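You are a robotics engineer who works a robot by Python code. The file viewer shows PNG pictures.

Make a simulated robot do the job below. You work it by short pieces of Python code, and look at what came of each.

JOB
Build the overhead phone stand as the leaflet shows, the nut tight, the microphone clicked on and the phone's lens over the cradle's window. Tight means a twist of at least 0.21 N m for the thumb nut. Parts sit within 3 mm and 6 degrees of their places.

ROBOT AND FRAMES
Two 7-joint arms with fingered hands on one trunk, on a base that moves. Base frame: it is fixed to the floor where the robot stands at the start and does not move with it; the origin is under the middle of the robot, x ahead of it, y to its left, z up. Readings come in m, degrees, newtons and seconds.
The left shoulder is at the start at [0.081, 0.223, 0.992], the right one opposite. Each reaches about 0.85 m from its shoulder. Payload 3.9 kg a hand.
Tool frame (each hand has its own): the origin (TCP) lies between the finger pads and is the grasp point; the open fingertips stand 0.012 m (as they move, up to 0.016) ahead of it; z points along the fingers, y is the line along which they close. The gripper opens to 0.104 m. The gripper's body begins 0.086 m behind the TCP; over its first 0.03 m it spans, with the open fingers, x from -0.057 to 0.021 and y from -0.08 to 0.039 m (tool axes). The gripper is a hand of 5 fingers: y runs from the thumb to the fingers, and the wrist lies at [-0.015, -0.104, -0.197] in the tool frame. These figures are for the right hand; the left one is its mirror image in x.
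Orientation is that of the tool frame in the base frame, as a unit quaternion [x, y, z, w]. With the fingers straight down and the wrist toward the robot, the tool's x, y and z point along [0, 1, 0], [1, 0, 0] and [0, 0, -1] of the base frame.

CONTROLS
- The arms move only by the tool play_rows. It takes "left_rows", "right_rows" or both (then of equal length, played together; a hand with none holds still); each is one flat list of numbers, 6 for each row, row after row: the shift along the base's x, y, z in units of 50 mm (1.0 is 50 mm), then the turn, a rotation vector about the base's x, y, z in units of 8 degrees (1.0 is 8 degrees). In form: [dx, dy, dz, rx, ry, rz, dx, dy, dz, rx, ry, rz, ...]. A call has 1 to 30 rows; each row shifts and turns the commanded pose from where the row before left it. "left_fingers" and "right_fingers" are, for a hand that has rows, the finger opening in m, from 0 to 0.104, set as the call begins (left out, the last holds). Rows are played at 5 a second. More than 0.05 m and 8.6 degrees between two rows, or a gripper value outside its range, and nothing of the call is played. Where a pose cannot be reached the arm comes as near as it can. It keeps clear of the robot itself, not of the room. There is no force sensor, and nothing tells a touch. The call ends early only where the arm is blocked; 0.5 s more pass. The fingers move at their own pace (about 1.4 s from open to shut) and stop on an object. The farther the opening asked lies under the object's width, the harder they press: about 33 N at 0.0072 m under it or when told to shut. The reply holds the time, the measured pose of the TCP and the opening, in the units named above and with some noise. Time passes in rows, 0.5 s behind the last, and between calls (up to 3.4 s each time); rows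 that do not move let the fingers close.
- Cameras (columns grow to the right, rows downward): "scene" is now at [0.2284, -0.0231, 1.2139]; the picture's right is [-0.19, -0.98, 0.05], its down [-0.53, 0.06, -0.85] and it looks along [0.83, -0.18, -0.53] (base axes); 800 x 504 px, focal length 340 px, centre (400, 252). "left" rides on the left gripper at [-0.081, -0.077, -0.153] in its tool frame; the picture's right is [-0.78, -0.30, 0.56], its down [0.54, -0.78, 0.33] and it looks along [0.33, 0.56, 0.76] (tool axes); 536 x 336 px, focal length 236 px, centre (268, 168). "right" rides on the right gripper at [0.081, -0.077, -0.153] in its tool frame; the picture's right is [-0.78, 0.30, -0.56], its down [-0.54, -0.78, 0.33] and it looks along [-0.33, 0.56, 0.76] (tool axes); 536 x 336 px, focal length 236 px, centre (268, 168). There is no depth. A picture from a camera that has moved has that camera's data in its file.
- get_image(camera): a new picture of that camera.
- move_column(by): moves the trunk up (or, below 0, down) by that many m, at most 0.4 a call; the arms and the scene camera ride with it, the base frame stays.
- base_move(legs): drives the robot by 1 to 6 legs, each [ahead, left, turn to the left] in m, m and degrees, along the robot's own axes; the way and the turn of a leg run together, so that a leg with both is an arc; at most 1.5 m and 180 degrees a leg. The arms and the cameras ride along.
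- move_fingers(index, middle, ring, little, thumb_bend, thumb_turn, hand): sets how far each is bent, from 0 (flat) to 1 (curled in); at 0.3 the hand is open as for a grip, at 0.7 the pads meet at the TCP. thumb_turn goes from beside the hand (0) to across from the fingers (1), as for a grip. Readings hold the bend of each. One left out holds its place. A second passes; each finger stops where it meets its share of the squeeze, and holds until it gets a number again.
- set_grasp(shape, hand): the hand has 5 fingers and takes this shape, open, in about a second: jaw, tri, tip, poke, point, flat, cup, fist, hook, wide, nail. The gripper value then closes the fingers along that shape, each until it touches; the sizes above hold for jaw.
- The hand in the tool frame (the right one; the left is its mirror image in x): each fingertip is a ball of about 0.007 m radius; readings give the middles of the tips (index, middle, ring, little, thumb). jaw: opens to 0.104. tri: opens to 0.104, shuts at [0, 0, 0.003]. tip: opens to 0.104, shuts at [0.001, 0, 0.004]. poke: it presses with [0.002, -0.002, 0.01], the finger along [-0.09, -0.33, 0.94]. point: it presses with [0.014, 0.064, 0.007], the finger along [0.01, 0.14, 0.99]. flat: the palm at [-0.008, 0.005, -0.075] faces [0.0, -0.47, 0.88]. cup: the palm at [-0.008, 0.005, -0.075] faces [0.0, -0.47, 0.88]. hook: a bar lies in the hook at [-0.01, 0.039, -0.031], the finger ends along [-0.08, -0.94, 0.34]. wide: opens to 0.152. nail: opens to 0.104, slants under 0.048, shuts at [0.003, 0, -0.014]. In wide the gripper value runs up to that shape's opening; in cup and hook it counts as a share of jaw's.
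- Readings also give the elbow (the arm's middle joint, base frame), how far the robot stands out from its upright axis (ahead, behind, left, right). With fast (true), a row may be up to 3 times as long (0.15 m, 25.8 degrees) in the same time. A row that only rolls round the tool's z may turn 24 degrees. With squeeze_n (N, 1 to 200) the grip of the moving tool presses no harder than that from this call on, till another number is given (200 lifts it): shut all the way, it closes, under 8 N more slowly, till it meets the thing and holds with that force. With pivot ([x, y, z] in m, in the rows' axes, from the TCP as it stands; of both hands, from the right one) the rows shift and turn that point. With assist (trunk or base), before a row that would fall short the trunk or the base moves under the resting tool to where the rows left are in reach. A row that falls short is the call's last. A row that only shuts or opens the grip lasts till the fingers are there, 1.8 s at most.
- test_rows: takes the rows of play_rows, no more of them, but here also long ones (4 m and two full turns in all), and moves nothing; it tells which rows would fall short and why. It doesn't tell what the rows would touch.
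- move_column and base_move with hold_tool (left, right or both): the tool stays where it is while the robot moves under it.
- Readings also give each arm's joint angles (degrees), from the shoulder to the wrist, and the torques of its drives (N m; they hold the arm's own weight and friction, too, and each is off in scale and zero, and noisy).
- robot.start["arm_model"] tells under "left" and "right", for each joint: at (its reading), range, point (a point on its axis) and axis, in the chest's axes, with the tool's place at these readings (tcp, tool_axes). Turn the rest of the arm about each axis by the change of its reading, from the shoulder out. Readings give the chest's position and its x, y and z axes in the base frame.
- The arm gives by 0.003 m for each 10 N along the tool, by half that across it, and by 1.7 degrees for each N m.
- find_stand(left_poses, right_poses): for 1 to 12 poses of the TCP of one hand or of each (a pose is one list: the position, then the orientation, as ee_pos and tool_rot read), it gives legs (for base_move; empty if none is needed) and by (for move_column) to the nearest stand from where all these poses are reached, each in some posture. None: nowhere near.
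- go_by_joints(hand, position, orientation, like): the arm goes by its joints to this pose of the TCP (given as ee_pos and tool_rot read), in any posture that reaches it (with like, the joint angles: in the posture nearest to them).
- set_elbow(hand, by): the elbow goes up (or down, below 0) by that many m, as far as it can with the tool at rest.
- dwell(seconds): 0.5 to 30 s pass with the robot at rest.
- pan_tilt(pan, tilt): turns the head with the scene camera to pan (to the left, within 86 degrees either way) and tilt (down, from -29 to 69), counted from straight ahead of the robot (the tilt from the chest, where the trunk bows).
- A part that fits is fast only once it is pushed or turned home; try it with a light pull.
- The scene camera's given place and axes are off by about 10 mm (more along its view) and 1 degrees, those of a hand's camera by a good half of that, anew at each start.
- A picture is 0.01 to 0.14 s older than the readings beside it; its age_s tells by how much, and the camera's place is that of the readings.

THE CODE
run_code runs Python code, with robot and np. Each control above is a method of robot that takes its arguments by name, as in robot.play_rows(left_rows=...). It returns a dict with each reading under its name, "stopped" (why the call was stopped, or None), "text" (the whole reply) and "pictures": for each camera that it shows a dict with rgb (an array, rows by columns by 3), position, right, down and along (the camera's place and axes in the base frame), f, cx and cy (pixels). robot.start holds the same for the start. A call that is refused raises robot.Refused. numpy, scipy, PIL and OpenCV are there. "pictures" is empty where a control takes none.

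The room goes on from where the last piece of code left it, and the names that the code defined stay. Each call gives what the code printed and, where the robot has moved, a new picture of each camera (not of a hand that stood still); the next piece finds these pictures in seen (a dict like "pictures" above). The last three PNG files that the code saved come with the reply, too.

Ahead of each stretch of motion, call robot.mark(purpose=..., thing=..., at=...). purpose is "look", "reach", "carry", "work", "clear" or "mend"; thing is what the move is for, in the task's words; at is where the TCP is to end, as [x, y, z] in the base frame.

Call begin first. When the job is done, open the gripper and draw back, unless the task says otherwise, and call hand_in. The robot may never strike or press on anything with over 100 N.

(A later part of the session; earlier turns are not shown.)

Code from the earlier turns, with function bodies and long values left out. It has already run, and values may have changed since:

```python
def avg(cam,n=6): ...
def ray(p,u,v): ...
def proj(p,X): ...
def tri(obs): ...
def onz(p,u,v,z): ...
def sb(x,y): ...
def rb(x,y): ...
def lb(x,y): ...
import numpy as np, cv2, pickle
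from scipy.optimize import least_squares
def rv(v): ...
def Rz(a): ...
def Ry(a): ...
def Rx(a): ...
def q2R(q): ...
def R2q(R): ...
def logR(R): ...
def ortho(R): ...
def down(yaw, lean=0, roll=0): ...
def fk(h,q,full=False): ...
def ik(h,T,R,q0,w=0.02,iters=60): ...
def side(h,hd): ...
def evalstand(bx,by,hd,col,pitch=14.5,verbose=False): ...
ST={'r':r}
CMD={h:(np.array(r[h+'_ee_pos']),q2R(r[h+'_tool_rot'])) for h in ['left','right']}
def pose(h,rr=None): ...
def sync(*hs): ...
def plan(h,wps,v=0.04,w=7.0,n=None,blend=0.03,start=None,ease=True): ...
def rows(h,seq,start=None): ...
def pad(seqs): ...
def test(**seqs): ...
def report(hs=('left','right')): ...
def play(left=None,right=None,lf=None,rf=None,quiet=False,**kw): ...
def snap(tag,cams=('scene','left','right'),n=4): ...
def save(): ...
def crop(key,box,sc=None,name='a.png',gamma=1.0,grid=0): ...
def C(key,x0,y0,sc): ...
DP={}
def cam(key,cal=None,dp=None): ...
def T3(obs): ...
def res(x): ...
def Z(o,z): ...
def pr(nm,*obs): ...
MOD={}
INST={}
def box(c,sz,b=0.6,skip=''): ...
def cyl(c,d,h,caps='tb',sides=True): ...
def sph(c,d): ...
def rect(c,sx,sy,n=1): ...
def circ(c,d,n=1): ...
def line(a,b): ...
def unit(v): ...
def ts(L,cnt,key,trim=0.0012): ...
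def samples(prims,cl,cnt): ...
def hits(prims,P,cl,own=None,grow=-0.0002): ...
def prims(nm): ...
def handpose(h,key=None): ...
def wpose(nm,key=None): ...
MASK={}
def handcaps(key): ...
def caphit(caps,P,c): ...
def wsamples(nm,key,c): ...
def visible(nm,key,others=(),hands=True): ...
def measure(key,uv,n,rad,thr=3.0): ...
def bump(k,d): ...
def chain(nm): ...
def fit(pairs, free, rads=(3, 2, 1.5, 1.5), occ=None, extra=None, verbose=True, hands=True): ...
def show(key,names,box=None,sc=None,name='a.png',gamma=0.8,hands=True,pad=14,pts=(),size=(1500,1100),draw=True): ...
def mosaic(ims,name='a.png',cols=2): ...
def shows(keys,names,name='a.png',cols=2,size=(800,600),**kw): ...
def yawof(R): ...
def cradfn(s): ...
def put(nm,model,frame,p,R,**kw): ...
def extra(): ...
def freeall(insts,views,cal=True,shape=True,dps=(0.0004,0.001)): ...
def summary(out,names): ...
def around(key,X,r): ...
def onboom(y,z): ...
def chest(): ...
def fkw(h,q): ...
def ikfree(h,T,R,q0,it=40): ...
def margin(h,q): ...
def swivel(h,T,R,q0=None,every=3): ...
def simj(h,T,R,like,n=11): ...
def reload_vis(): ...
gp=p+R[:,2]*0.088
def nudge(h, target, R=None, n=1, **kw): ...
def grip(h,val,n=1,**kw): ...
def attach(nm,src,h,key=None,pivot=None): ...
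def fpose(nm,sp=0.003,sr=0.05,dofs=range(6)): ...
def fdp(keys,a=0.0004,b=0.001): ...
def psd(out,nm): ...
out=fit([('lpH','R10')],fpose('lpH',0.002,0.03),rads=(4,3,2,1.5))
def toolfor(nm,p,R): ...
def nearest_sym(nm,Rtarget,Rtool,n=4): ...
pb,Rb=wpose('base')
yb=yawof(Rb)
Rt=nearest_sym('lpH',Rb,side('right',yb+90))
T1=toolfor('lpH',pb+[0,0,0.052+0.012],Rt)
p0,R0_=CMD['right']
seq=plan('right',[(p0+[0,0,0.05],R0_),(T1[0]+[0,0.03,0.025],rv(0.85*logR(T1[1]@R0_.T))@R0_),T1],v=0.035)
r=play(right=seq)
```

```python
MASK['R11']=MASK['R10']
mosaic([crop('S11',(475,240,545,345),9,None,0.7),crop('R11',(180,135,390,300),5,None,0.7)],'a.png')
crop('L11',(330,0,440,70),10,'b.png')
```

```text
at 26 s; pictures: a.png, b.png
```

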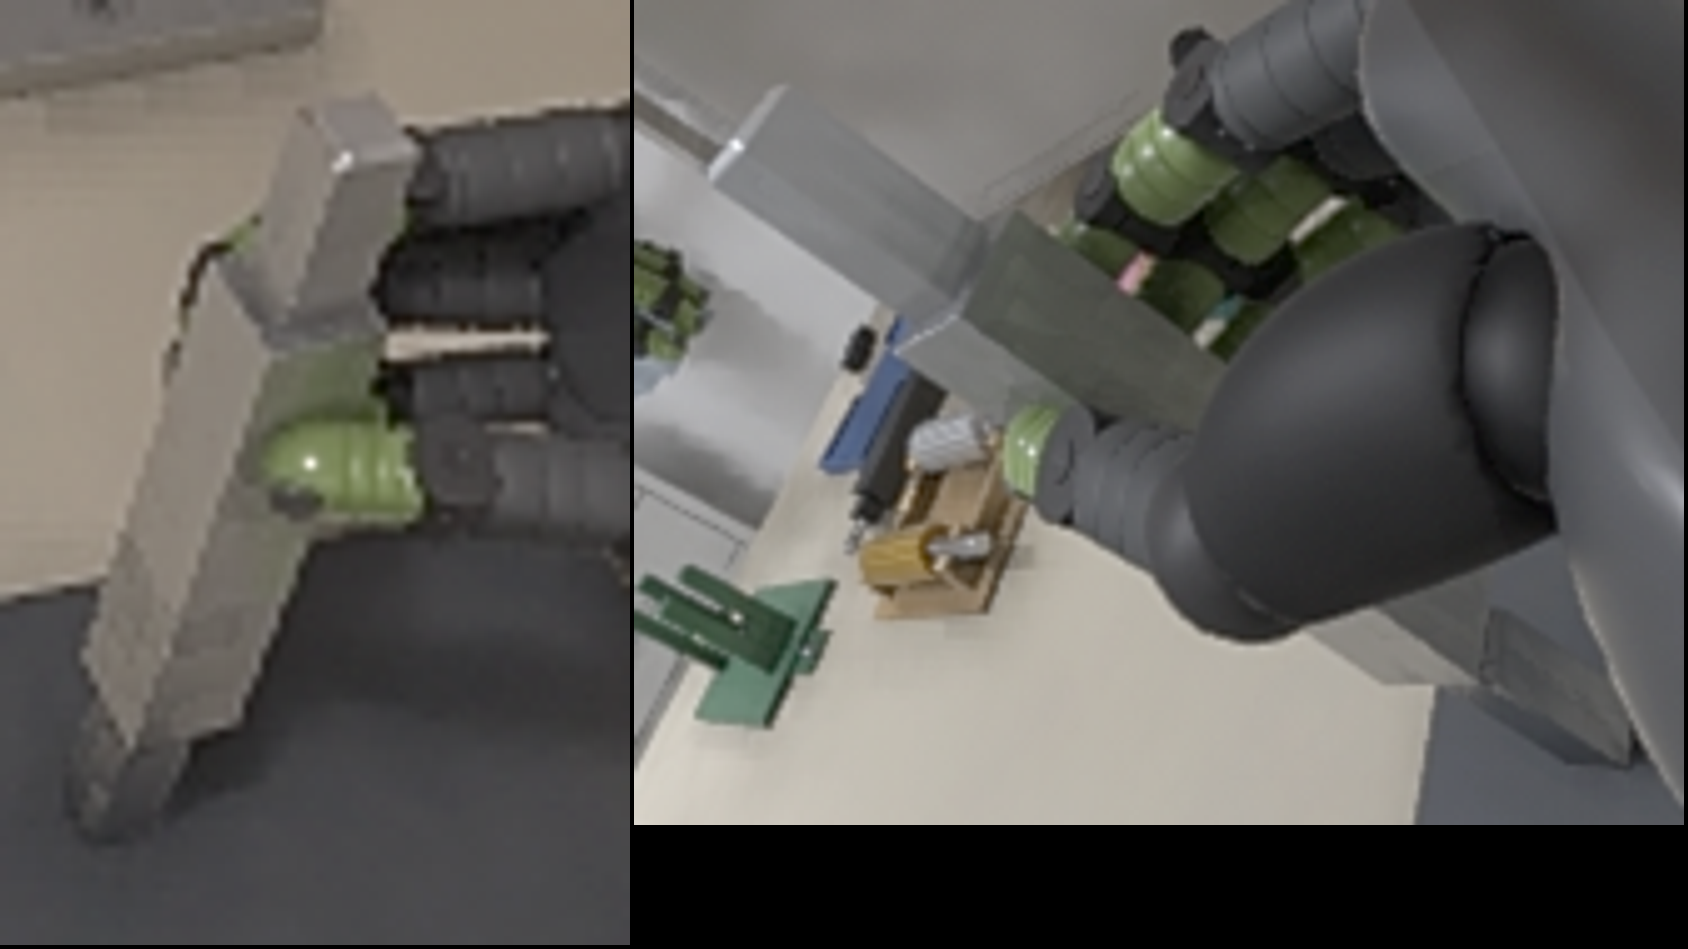

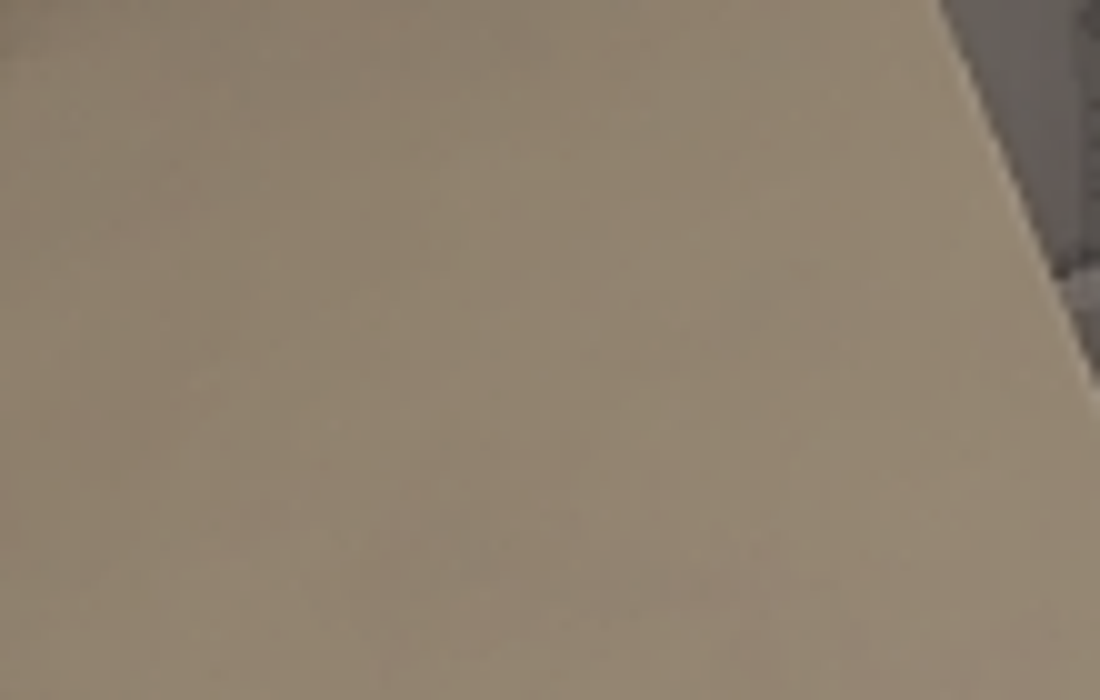

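```python
def pnp(nm,obs,dofs=range(6),sp=0.01,sr=0.2):
    o=INST[nm];p0,R0_=o['p'].copy(),o['R'].copy();dofs=list(dofs);pv=o.get('pivot',np.zeros(3))
    def setx(x):
        d=np.zeros(6);d[dofs]=x;o['R']=rv(d[3:])@R0_;o['p']=p0+d[:3]+R0_@pv-o['R']@pv;return d
    def f(x):
        d=setx(x);out=[]
        for X,(k,u,v) in obs:
            p,R=wpose(nm,k);out+=list(proj(cam(k),p+R@(np.array(X)*1e-3))-[u,v])
        return np.r_[np.array(out)/0.6,d[:3]/sp,d[3:]/sr]
    sol=least_squares(f,np.zeros(len(dofs)),x_scale=0.01,loss='soft_l1');d=setx(sol.x)
    print('pnp',(d[:3]*1e3).round(1),np.degrees(d[3:]).round(1),'res',(sol.fun[:-6]*0.6).round(1).tolist())
def cn(nm,key,sx,sy,w,z):
    R=wpose(nm,key)[1];v=R.T@(Rb@[sx,sy,0]);return [np.sign(v[0])*w/2,np.sign(v[1])*w/2,z]
a=C('S11',475,240,9);b=lambda X,Y:('R11',180+(X-634)/5,135+Y/5)
k='S11';n='lpH'
obs=[(cn(n,k,-1,1,22,115),a(270,347)),(cn(n,k,1,1,22,115),a(217,260)),(cn(n,k,-1,-1,22,115),a(386,332)),(cn(n,k,-1,1,22,0),a(130,750)),(cn(n,k,1,1,22,0),a(82,660)),(cn(n,k,-1,-1,22,0),a(240,724)),
(cn(n,k,-1,1,13,154.5),a(343,160)),(cn(n,k,1,-1,13,154.5),a(372,93)),
(cn(n,k,-1,1,22,115),b(895,351)),(cn(n,k,-1,-1,22,115),b(958,313)),(cn(n,k,1,-1,22,115),b(1018,212)),(cn(n,k,-1,1,22,0),b(1386,684)),(cn(n,k,-1,-1,22,0),b(1476,685)),(cn(n,k,-1,-1,13,154.5),b(735,147))]
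pnp('lpH',obs)
MASK['S11']=[[(503,285),(530,285),(545,250),(600,250),(600,305),(503,300)]]
f=fpose('lpH',0.002,0.03);f.update(fdp(['S11','R11']))
out=fit([('lpH','R11'),('lpH','S11'),('base','R11'),('base','S11'),('boom','R11'),('wt','R11'),('boom','S11'),('phone','S11'),('lamp','S11')],f,rads=(2,1.5,1.5));psd(out,'lpH');print(DP['R11']*1e3,DP['S11']*1e3)
def rel(nm,ref,key=None):
    p,R=wpose(nm,key);p0,R0_=wpose(ref,key);M=R0_.T@R;ax=M[:,2]
    yw=np.degrees(np.arctan2(M[1,0]-M[0,1],M[0,0]+M[1,1]))
    print(nm,'in',ref,'mm',(R0_.T@(p-p0)*1e3).round(2),'tilt x,y deg',np.degrees(ax[:2]).round(2),'yaw',round(yw,2))
rel('lpH','base','S11');print(INST['lpH']['p'],INST['lpH']['R'])
mosaic([show('S11',['lpH','base'],(475,240,545,345),9,None),show('R11',['lpH','base'],(180,135,390,300),5,None)],'a.png')
```

```text
pnp [-5.2  3.3  0.9] [ 0.7 -0.   2.1] res [-0.2, 0.6, -0.9, -0.6, 0.6, -0.3, -0.2, -0.4, -0.2, -0.9, -0.6, -0.1, -0.3, 0.1, 0.6, -0.4, -0.4, 0.2, 0.0, 1.2, -0.3, -1.4, -0.0, 0.5, 1.1, 0.4, 0.2, -0.2]
lpH@R11:88/0.23 lpH@S11:101/0.12 base@R11:55/0.30 base@S11:153/0.15 boom@R11:47/0.22 wt@R11:60/0.29 boom@S11:154/0.29 phone@S11:195/0.24 lamp@S11:96/0.12
lpH d [-0.21 -0.66  0.14  0.96 -0.04 -0.02] sd [0.22 0.17 0.2  0.66 0.16 0.11]
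[ 0.3476  0.576  -0.4165 -1.5387 -0.1152 -1.3561] [-0.0894 -0.0019  0.0001 -0.0365  0.1156 -0.1319]
lpH in base mm [-0.17 -0.23 60.08] tilt x,y deg [2.03 0.2 ] yaw 1.47
[-0.0909 -0.0073  0.0037] [[-0.081  -0.0072  0.9967]
 [ 0.9965 -0.0209  0.0809]
 [ 0.0203  0.9998  0.0088]]
at 26 s; pictures: a.png
```

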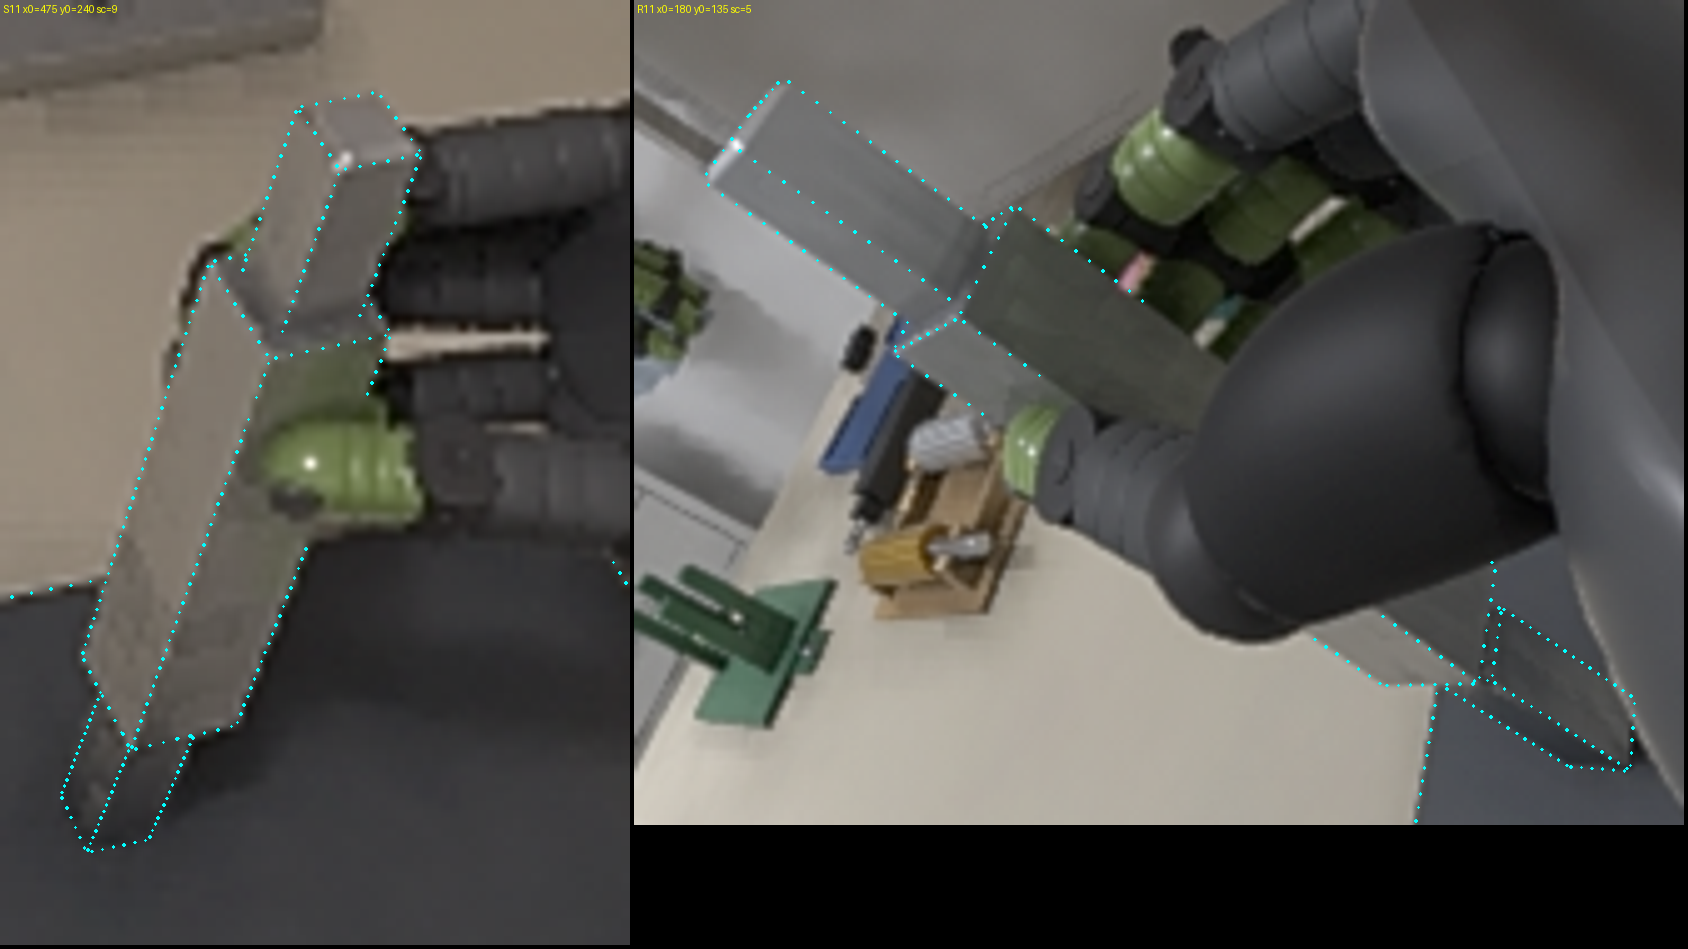

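```python
def servo_target(nm,p,R):
    h=INST[nm]['frame'];T,Rt=toolfor(nm,p,R);pm,Rm=pose(h);pc,Rc=CMD[h];return pc+T-pm,Rt@Rm.T@Rc
def servo(nm,p,R,n=None,then=(),**kw):
    h=INST[nm]['frame'];T=servo_target(nm,p,R);seq=plan(h,[T],n=n,v=0.02,w=4)
    for d in then:seq.append((seq[-1][0]+np.array(d),seq[-1][1]))
    return play(**{h:seq},**kw)
def refit(nm,tag,cams,refs,rads=(3,2,1.5,1.5),sp=0.002,sr=0.03,dofs=range(6),more=None,hands=True):
    keys=[c+str(tag) for c in cams];f=fpose(nm,sp,sr,dofs);f.update(fdp(keys));f.update(more or {})
    out=fit([(n,k) for k in keys for n in [nm]+list(refs)],f,rads=rads,hands=hands);psd(out,nm);return out
servo('lpH',pb+[0,0,0.055],Rt,n=2);print(ST['r']['right_fingertips'])
snap(12,('scene','right'));MASK['R12']=MASK['R10'];MASK['S12']=[[(u-1,v+2) for u,v in MASK['S11'][0]]]
refit('lpH',12,'SR',['base','boom','wt','phone','lamp']);rel('lpH','base','S12')
mosaic([show('S12',['lpH','base'],(475,240,545,345),9,None),show('R12',['lpH','base'],(180,135,390,300),5,None)],'a.png')
```

```text
t 27.2 stopped None chest [0.1977, -0.226, 1.1282]
right [ 0.6261 -0.4367  0.9246] err mm [-0.3 -1.   0.2] deg [ 0.11  0.08 -0.06] open 0.0114 bend [0.65, 0.65, 0.66, 0.7, 0.62, 1.0] 
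   q [16.2, 51.8, -23.4, 97.5, 148.6, -45.8, -9.5] elb [0.2539, -0.7086, 0.9205] tq [8.91, 8.88, 5.81, 5.03, 0.93, -0.24, -0.18]
[[0.0079, 0.0141, 0.0046], [-0.011, 0.0132, 0.0039], [-0.0279, 0.0132, -0.0001], [-0.0431, 0.0089, -0.0125], [0.0001, -0.0178, 0.0032]]
lpH@S12:99/0.11 base@S12:147/0.16 boom@S12:154/0.26 wt@S12:38/0.19 phone@S12:194/0.25 lamp@S12:94/0.11 lpH@R12:91/0.22 base@R12:51/0.33 boom@R12:49/0.23 wt@R12:59/0.29
lpH d [ 0.92 -0.46  0.23  0.11  0.59 -1.4 ] sd [0.22 0.17 0.2  0.66 0.16 0.11]
lpH in base mm [ 0.81  1.28 54.86] tilt x,y deg [-1.29 -0.66] yaw 0.31
at 27 s; pictures: scene, right, a.png
```

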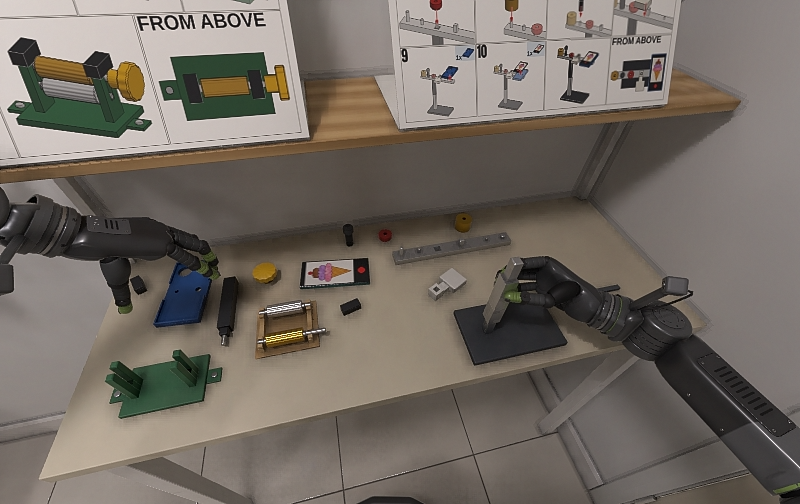

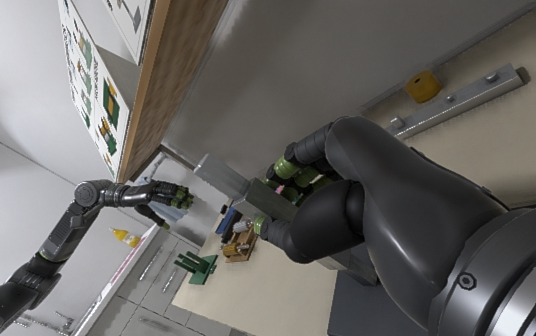

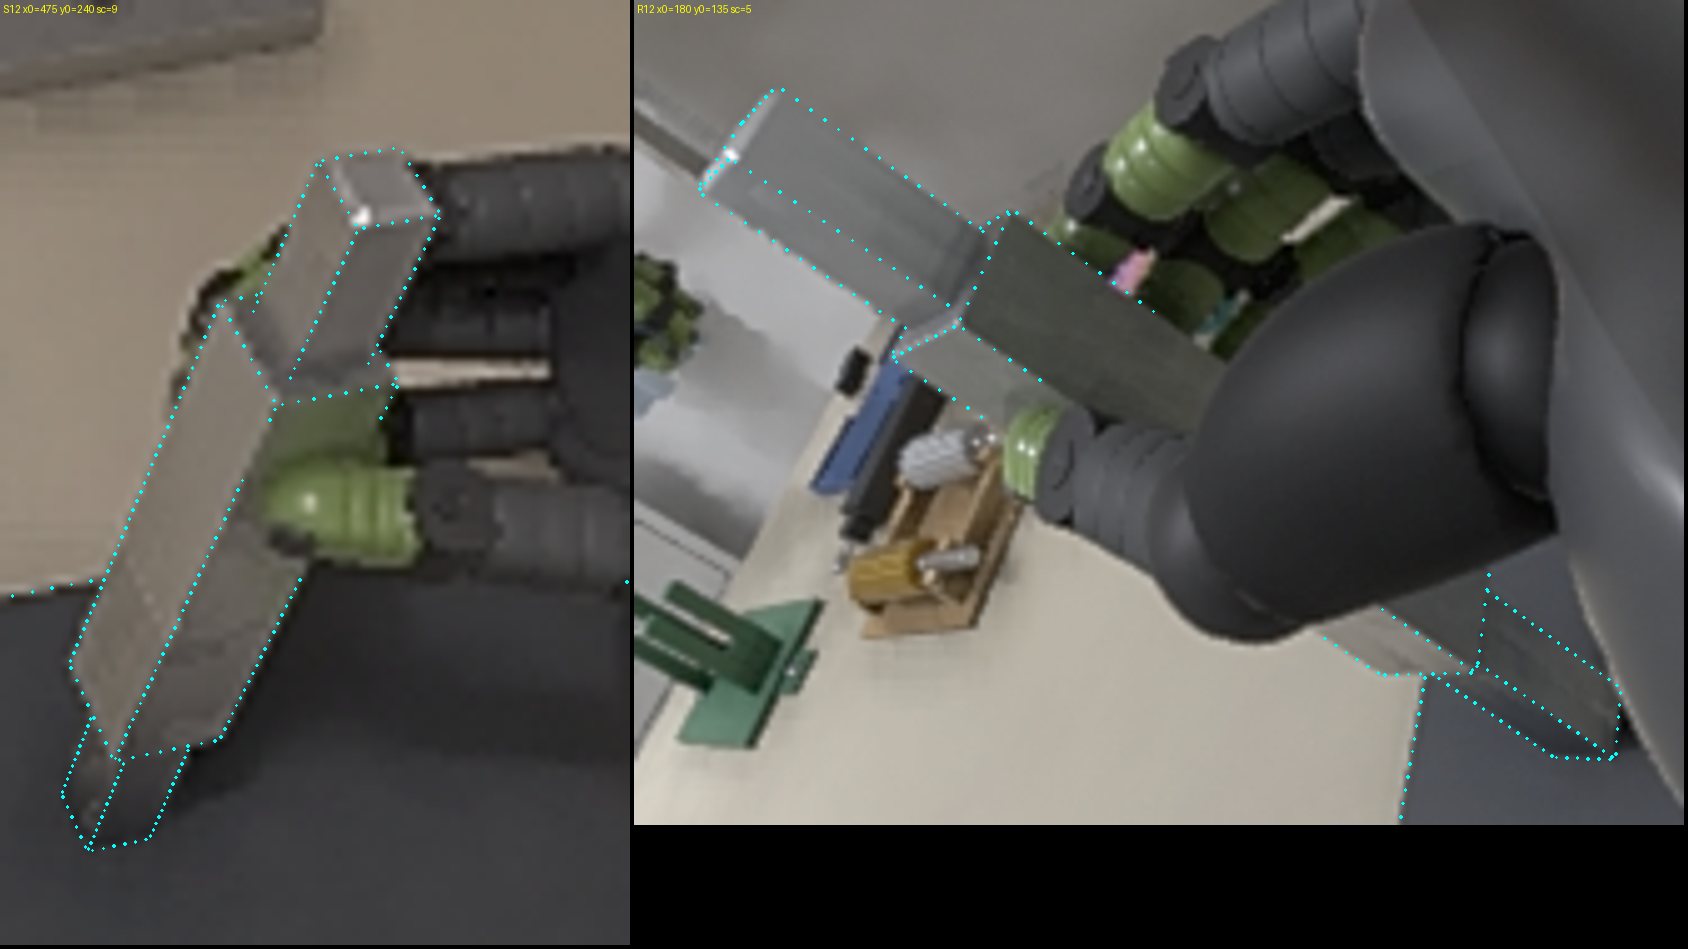

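```python
servo('lpH',pb+[0,0,0.054],Rt,n=1,then=[(0,0,0),(0,0,-0.003),(0,0,-0.005)]);print(ST['r']['right_fingertips'])
snap(13,('scene','right'));MASK['R13']=MASK['R10'];MASK['S13']=[[(u-2,v+4) for u,v in MASK['S11'][0]]]
refit('lpH',13,'SR',['base','boom','wt','phone','lamp']);rel('lpH','base','S13')
mosaic([show('S13',['lpH','base'],(475,240,545,345),9,None),show('R13',['lpH','base'],(180,135,390,300),5,None)],'a.png')
```

```text
t 28.4 stopped None chest [0.1975, -0.226, 1.1286]
right [ 0.6253 -0.4363  0.9167] err mm [-2.4 -0.6  1.1] deg [-0.03 -0.02 -0.14] open 0.0114 bend [0.65, 0.65, 0.66, 0.7, 0.62, 1.0] 
   q [14.3, 49.2, -19.7, 97.3, 142.4, -46.9, -5.2] elb [0.2509, -0.699, 0.9154] tq [9.36, 9.01, 5.15, 5.1, 0.9, -0.22, -0.14]
[[0.0079, 0.0141, 0.0046], [-0.011, 0.0132, 0.0039], [-0.0276, 0.0125, 0.0], [-0.0431, 0.0089, -0.0125], [0.0001, -0.0178, 0.0032]]
lpH@S13:97/0.11 base@S13:142/0.15 boom@S13:155/0.28 wt@S13:37/0.15 phone@S13:195/0.23 lamp@S13:94/0.13 lpH@R13:85/0.18 base@R13:46/0.33 boom@R13:47/0.50 wt@R13:59/0.16
lpH d [-0.48  1.11 -0.1  -0.3  -0.1  -0.44] sd [0.22 0.18 0.2  0.65 0.16 0.11]
lpH in base mm [-0.01  0.25 46.45] tilt x,y deg [-0.5   0.25] yaw -0.37
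at 28 s; pictures: scene, right, a.png
```

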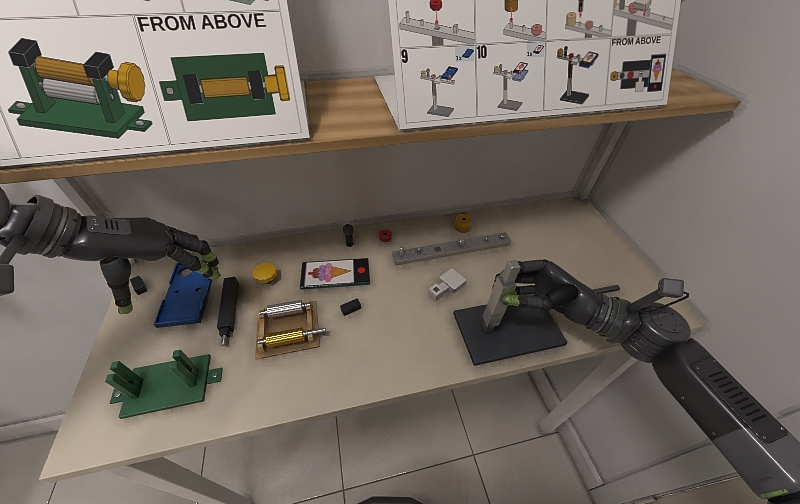

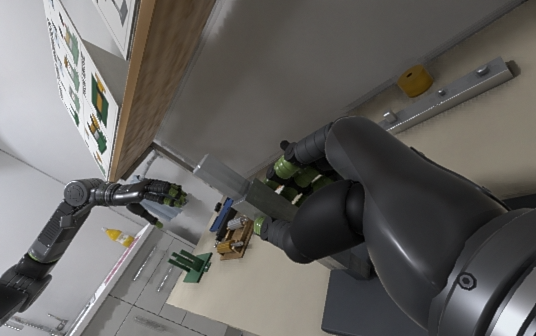

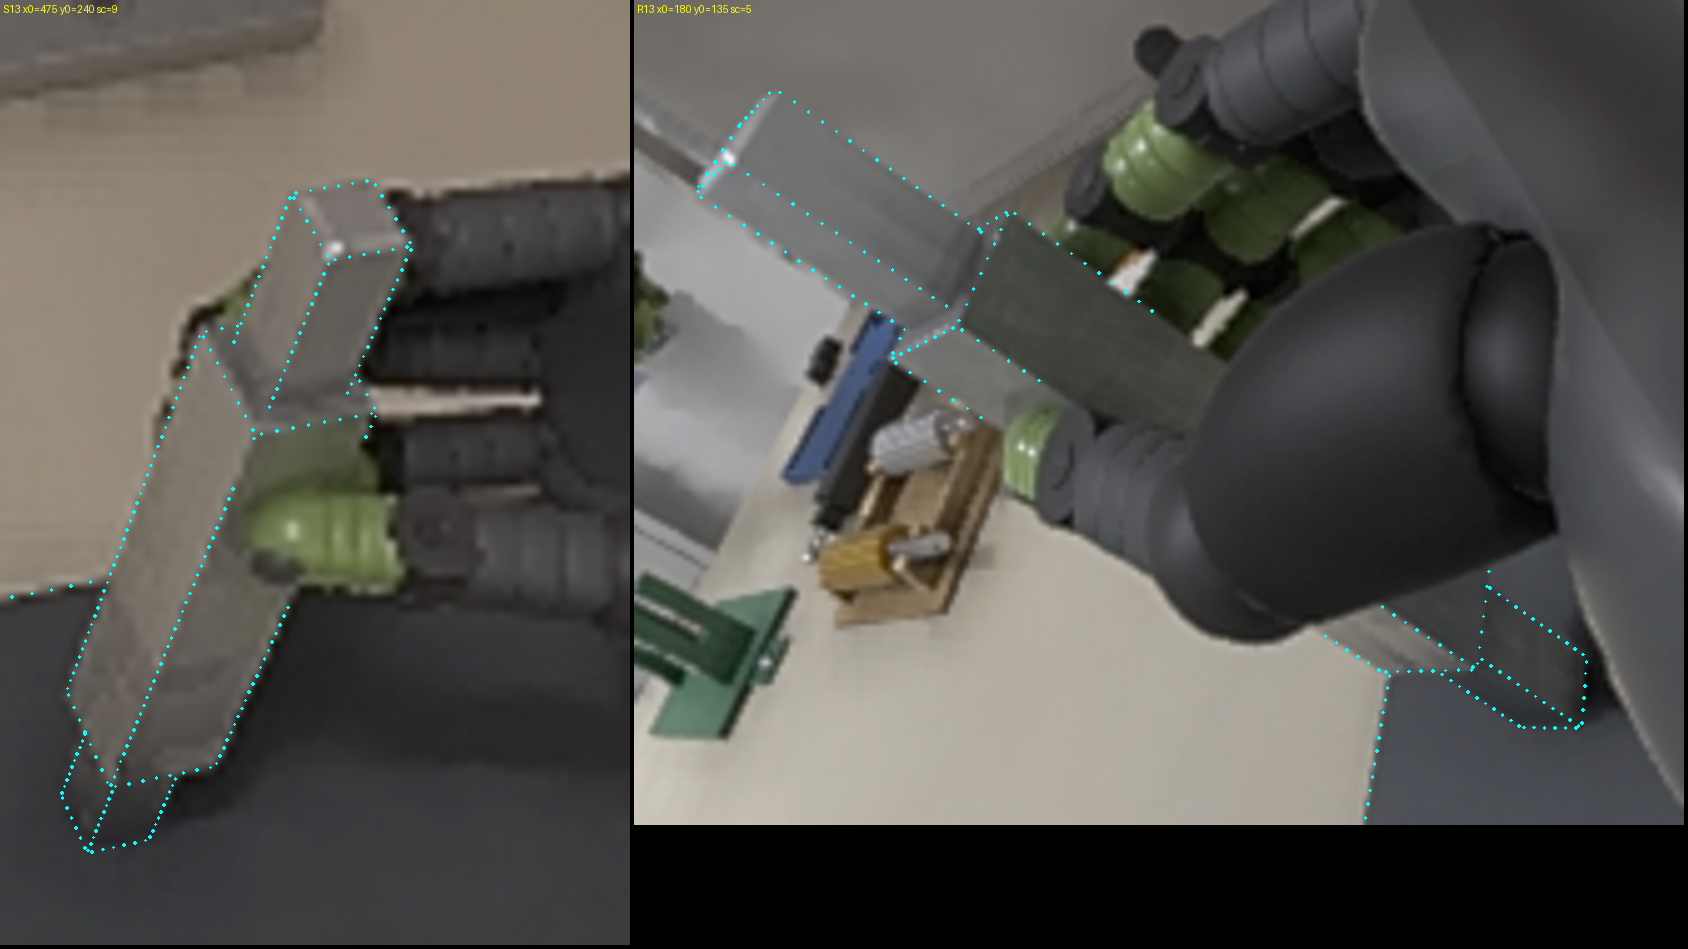

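```python
def relmove(h,ds,**kw):
    p,R=CMD[h];seq=[]
    for d in ds:p=p+np.array(d);seq.append((p,R))
    return play(**{h:seq},**kw)
robot.mark(purpose="work", thing="lower post", at=[0.626,-0.436,0.881])
relmove('right',[(-0.0007,0,-0.005),(0,0,-0.008),(0,0,-0.008),(0,0,-0.008),(0,0,-0.005),(0,0,-0.0025)]);print(ST['r']['right_fingertips'])
snap(14,('scene','right'));MASK['R14']=MASK['R10'];MASK['S14']=[[(u-8,v+13) for u,v in MASK['S11'][0]]]
refit('lpH',14,'SR',['base','boom','wt','phone','lamp']);rel('lpH','base','S14')
mosaic([show('S14',['lpH','base'],(470,245,540,350),9,None),show('R14',['lpH','base'],(180,135,390,300),5,None)],'a.png')
```

```text
t 29.8 stopped None chest [0.1973, -0.2258, 1.1287]
right [ 0.6272 -0.4362  0.8835] err mm [ 0.2 -0.5  4.4] deg [ 0.04 -0.19 -0.19] open 0.0117 bend [0.65, 0.65, 0.66, 0.7, 0.62, 1.0] 
   q [13.1, 45.5, -19.6, 92.4, 141.7, -50.1, -9.8] elb [0.2518, -0.6832, 0.8983] tq [5.32, 8.43, 2.66, 3.68, -0.32, -0.66, -0.35]
[[0.0044, 0.0137, 0.0044], [-0.012, 0.013, 0.0034], [-0.0276, 0.0125, 0.0], [-0.0432, 0.0083, -0.0116], [-0.0003, -0.0166, 0.0032]]
lpH@S14:68/0.16 base@S14:123/0.15 boom@S14:156/0.29 wt@S14:37/0.16 phone@S14:195/0.23 lamp@S14:92/0.13 lpH@R14:80/0.33 base@R14:43/0.43 boom@R14:67/0.47 wt@R14:62/0.21 phone@R14:21/0.12
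lpH d [-0.49 -1.27 -0.02  0.53  0.13  0.37] sd [0.28 0.17 0.24 0.75 0.23 0.14]
lpH in base mm [ 0.34  0.31 12.7 ] tilt x,y deg [-0.32  0.09] yaw 0.12
at 30 s; pictures: scene, right, a.png
```

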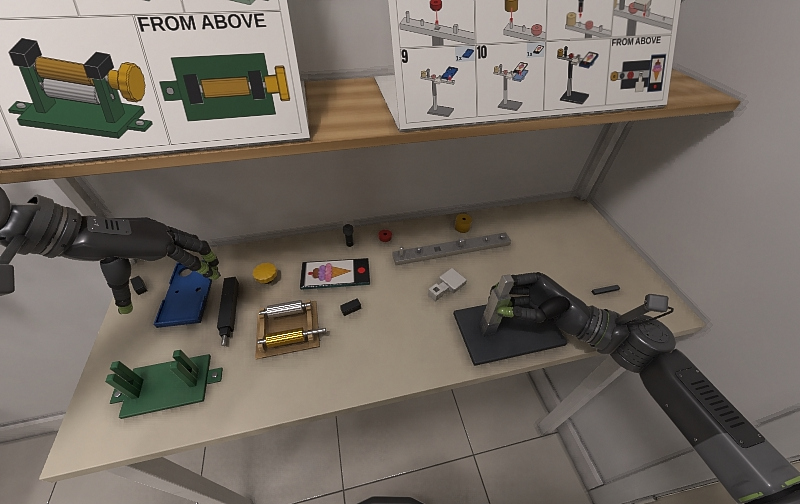

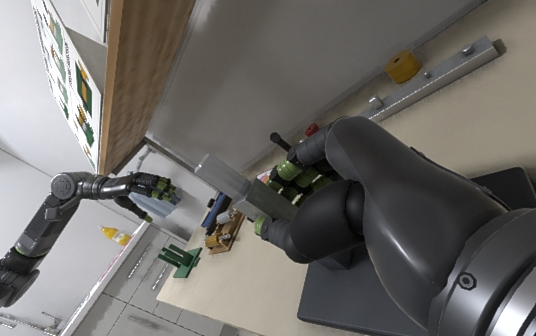

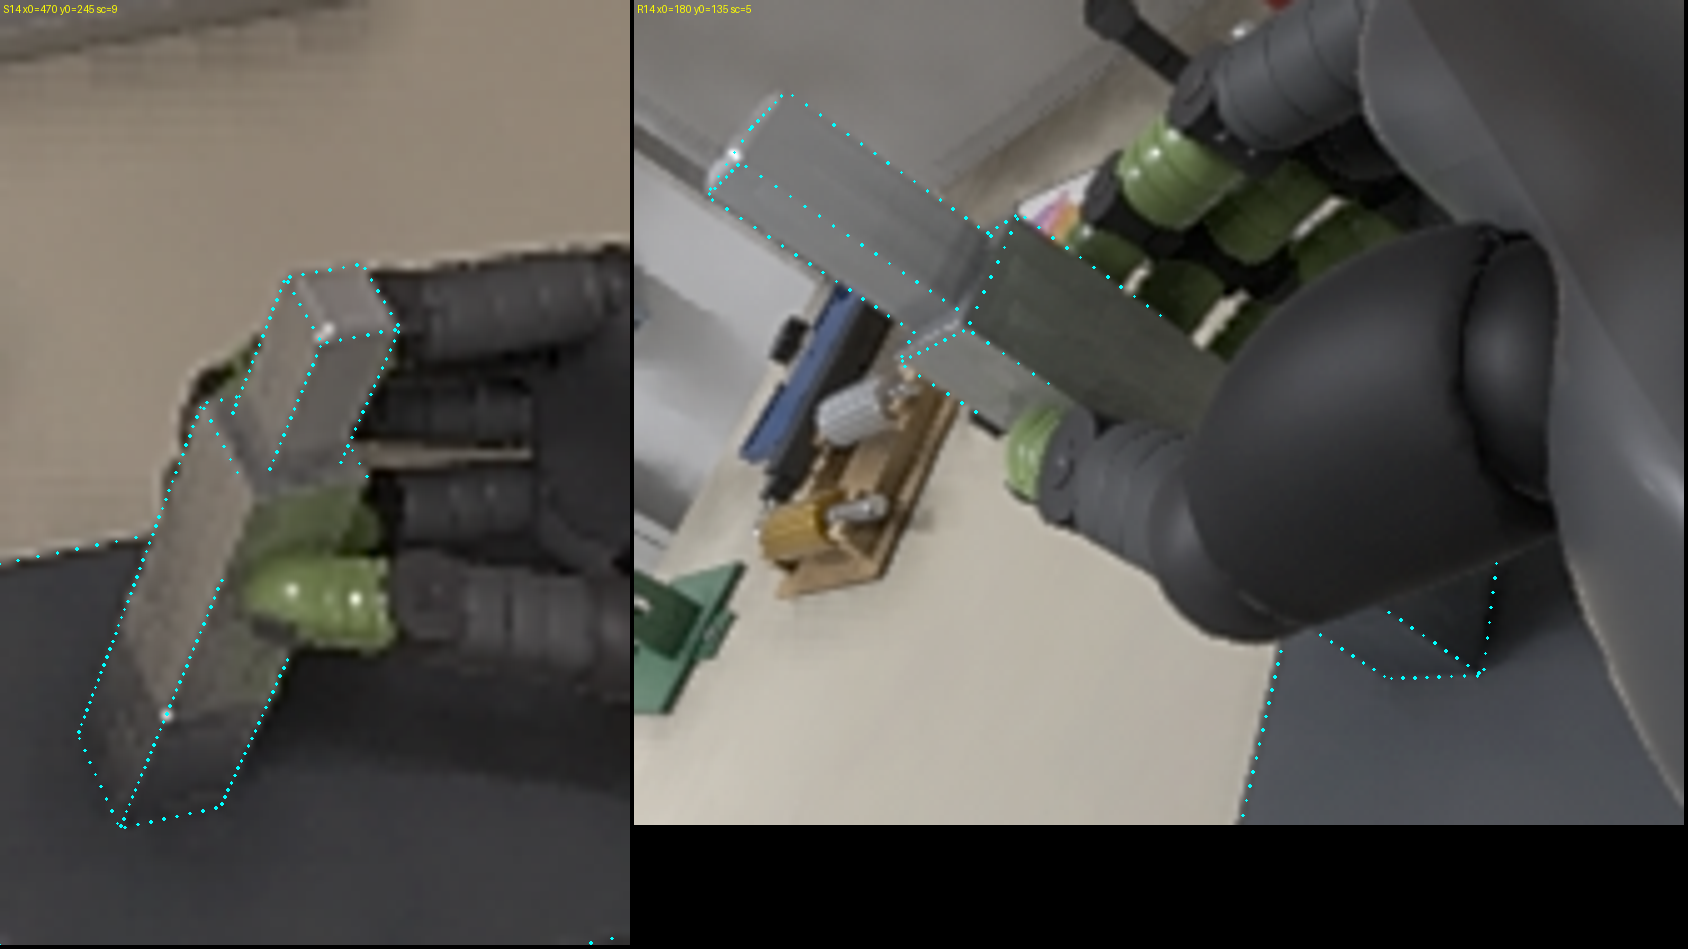

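```python
MOD['shelf']=dict(sp=dict(D=200.,L=1140.,T=18.),fn=lambda s:[line([0,y,z],[0,y+190,z]) for y in (0,190,380,570,760,940) for z in (0,-s['T'])])
put('shelf','shelf','world',[0.8355,-0.8437,1.1208],Rz(8.55))
ks=['S0','S2','S5','S7','S3','R7','R0','L0','R11','R14']
f={('pose','shelf',0):0.01,('pose','shelf',2):0.01,('sp','shelf','T'):0.005}
out=fit([('shelf',k) for k in ks],f,rads=(4,3,2,1.5));print(wpose('shelf')[0],MOD['shelf']['sp'])
shows(['S5','S7','R11','R14'],['shelf'],'a.png',size=(800,500))
print(T3([('S2',74,320),('S0',55,127)]))
for nm,o in {'leafBL':[('S5',335+120/5,40+1278/5),('S2',445+272/7,150+1072/7),('S7',401,127.5)],'leafTR':[('S5',335+1325/5,40+232/5),('S2',445+1133/7,150+197/7)]}.items():print(nm,T3(o))
crop('R14',(0,120,200,336),5,'b.png');crop('S2',(60,280,260,504),5,'c.png')
```

```text
shelf@S0:388/0.28 shelf@S2:438/0.25 shelf@S5:318/0.28 shelf@S7:386/0.29 shelf@S3:239/0.24 shelf@R7:104/0.42 shelf@R0:133/0.45 shelf@L0:79/0.27 shelf@R11:140/0.22 shelf@R14:134/0.35
[ 0.8304 -0.8437  1.1251] {'D': 200.0, 'L': 1140.0, 'T': np.float64(20.402007777462728)}
(array([0.6761, 0.2791, 1.1164]), [[1.8, -0.3], [-1.8, 0.2]])
leafBL (array([ 0.7477, -0.2751,  1.1234]), [[1.1, -1.4], [0.0, 0.3], [-0.9, 0.7]])
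leafTR (array([ 0.959 , -0.6713,  1.3855]), [[0.2, -0.1], [-0.1, 0.1]])
at 30 s; pictures: a.png, b.png, c.png
```

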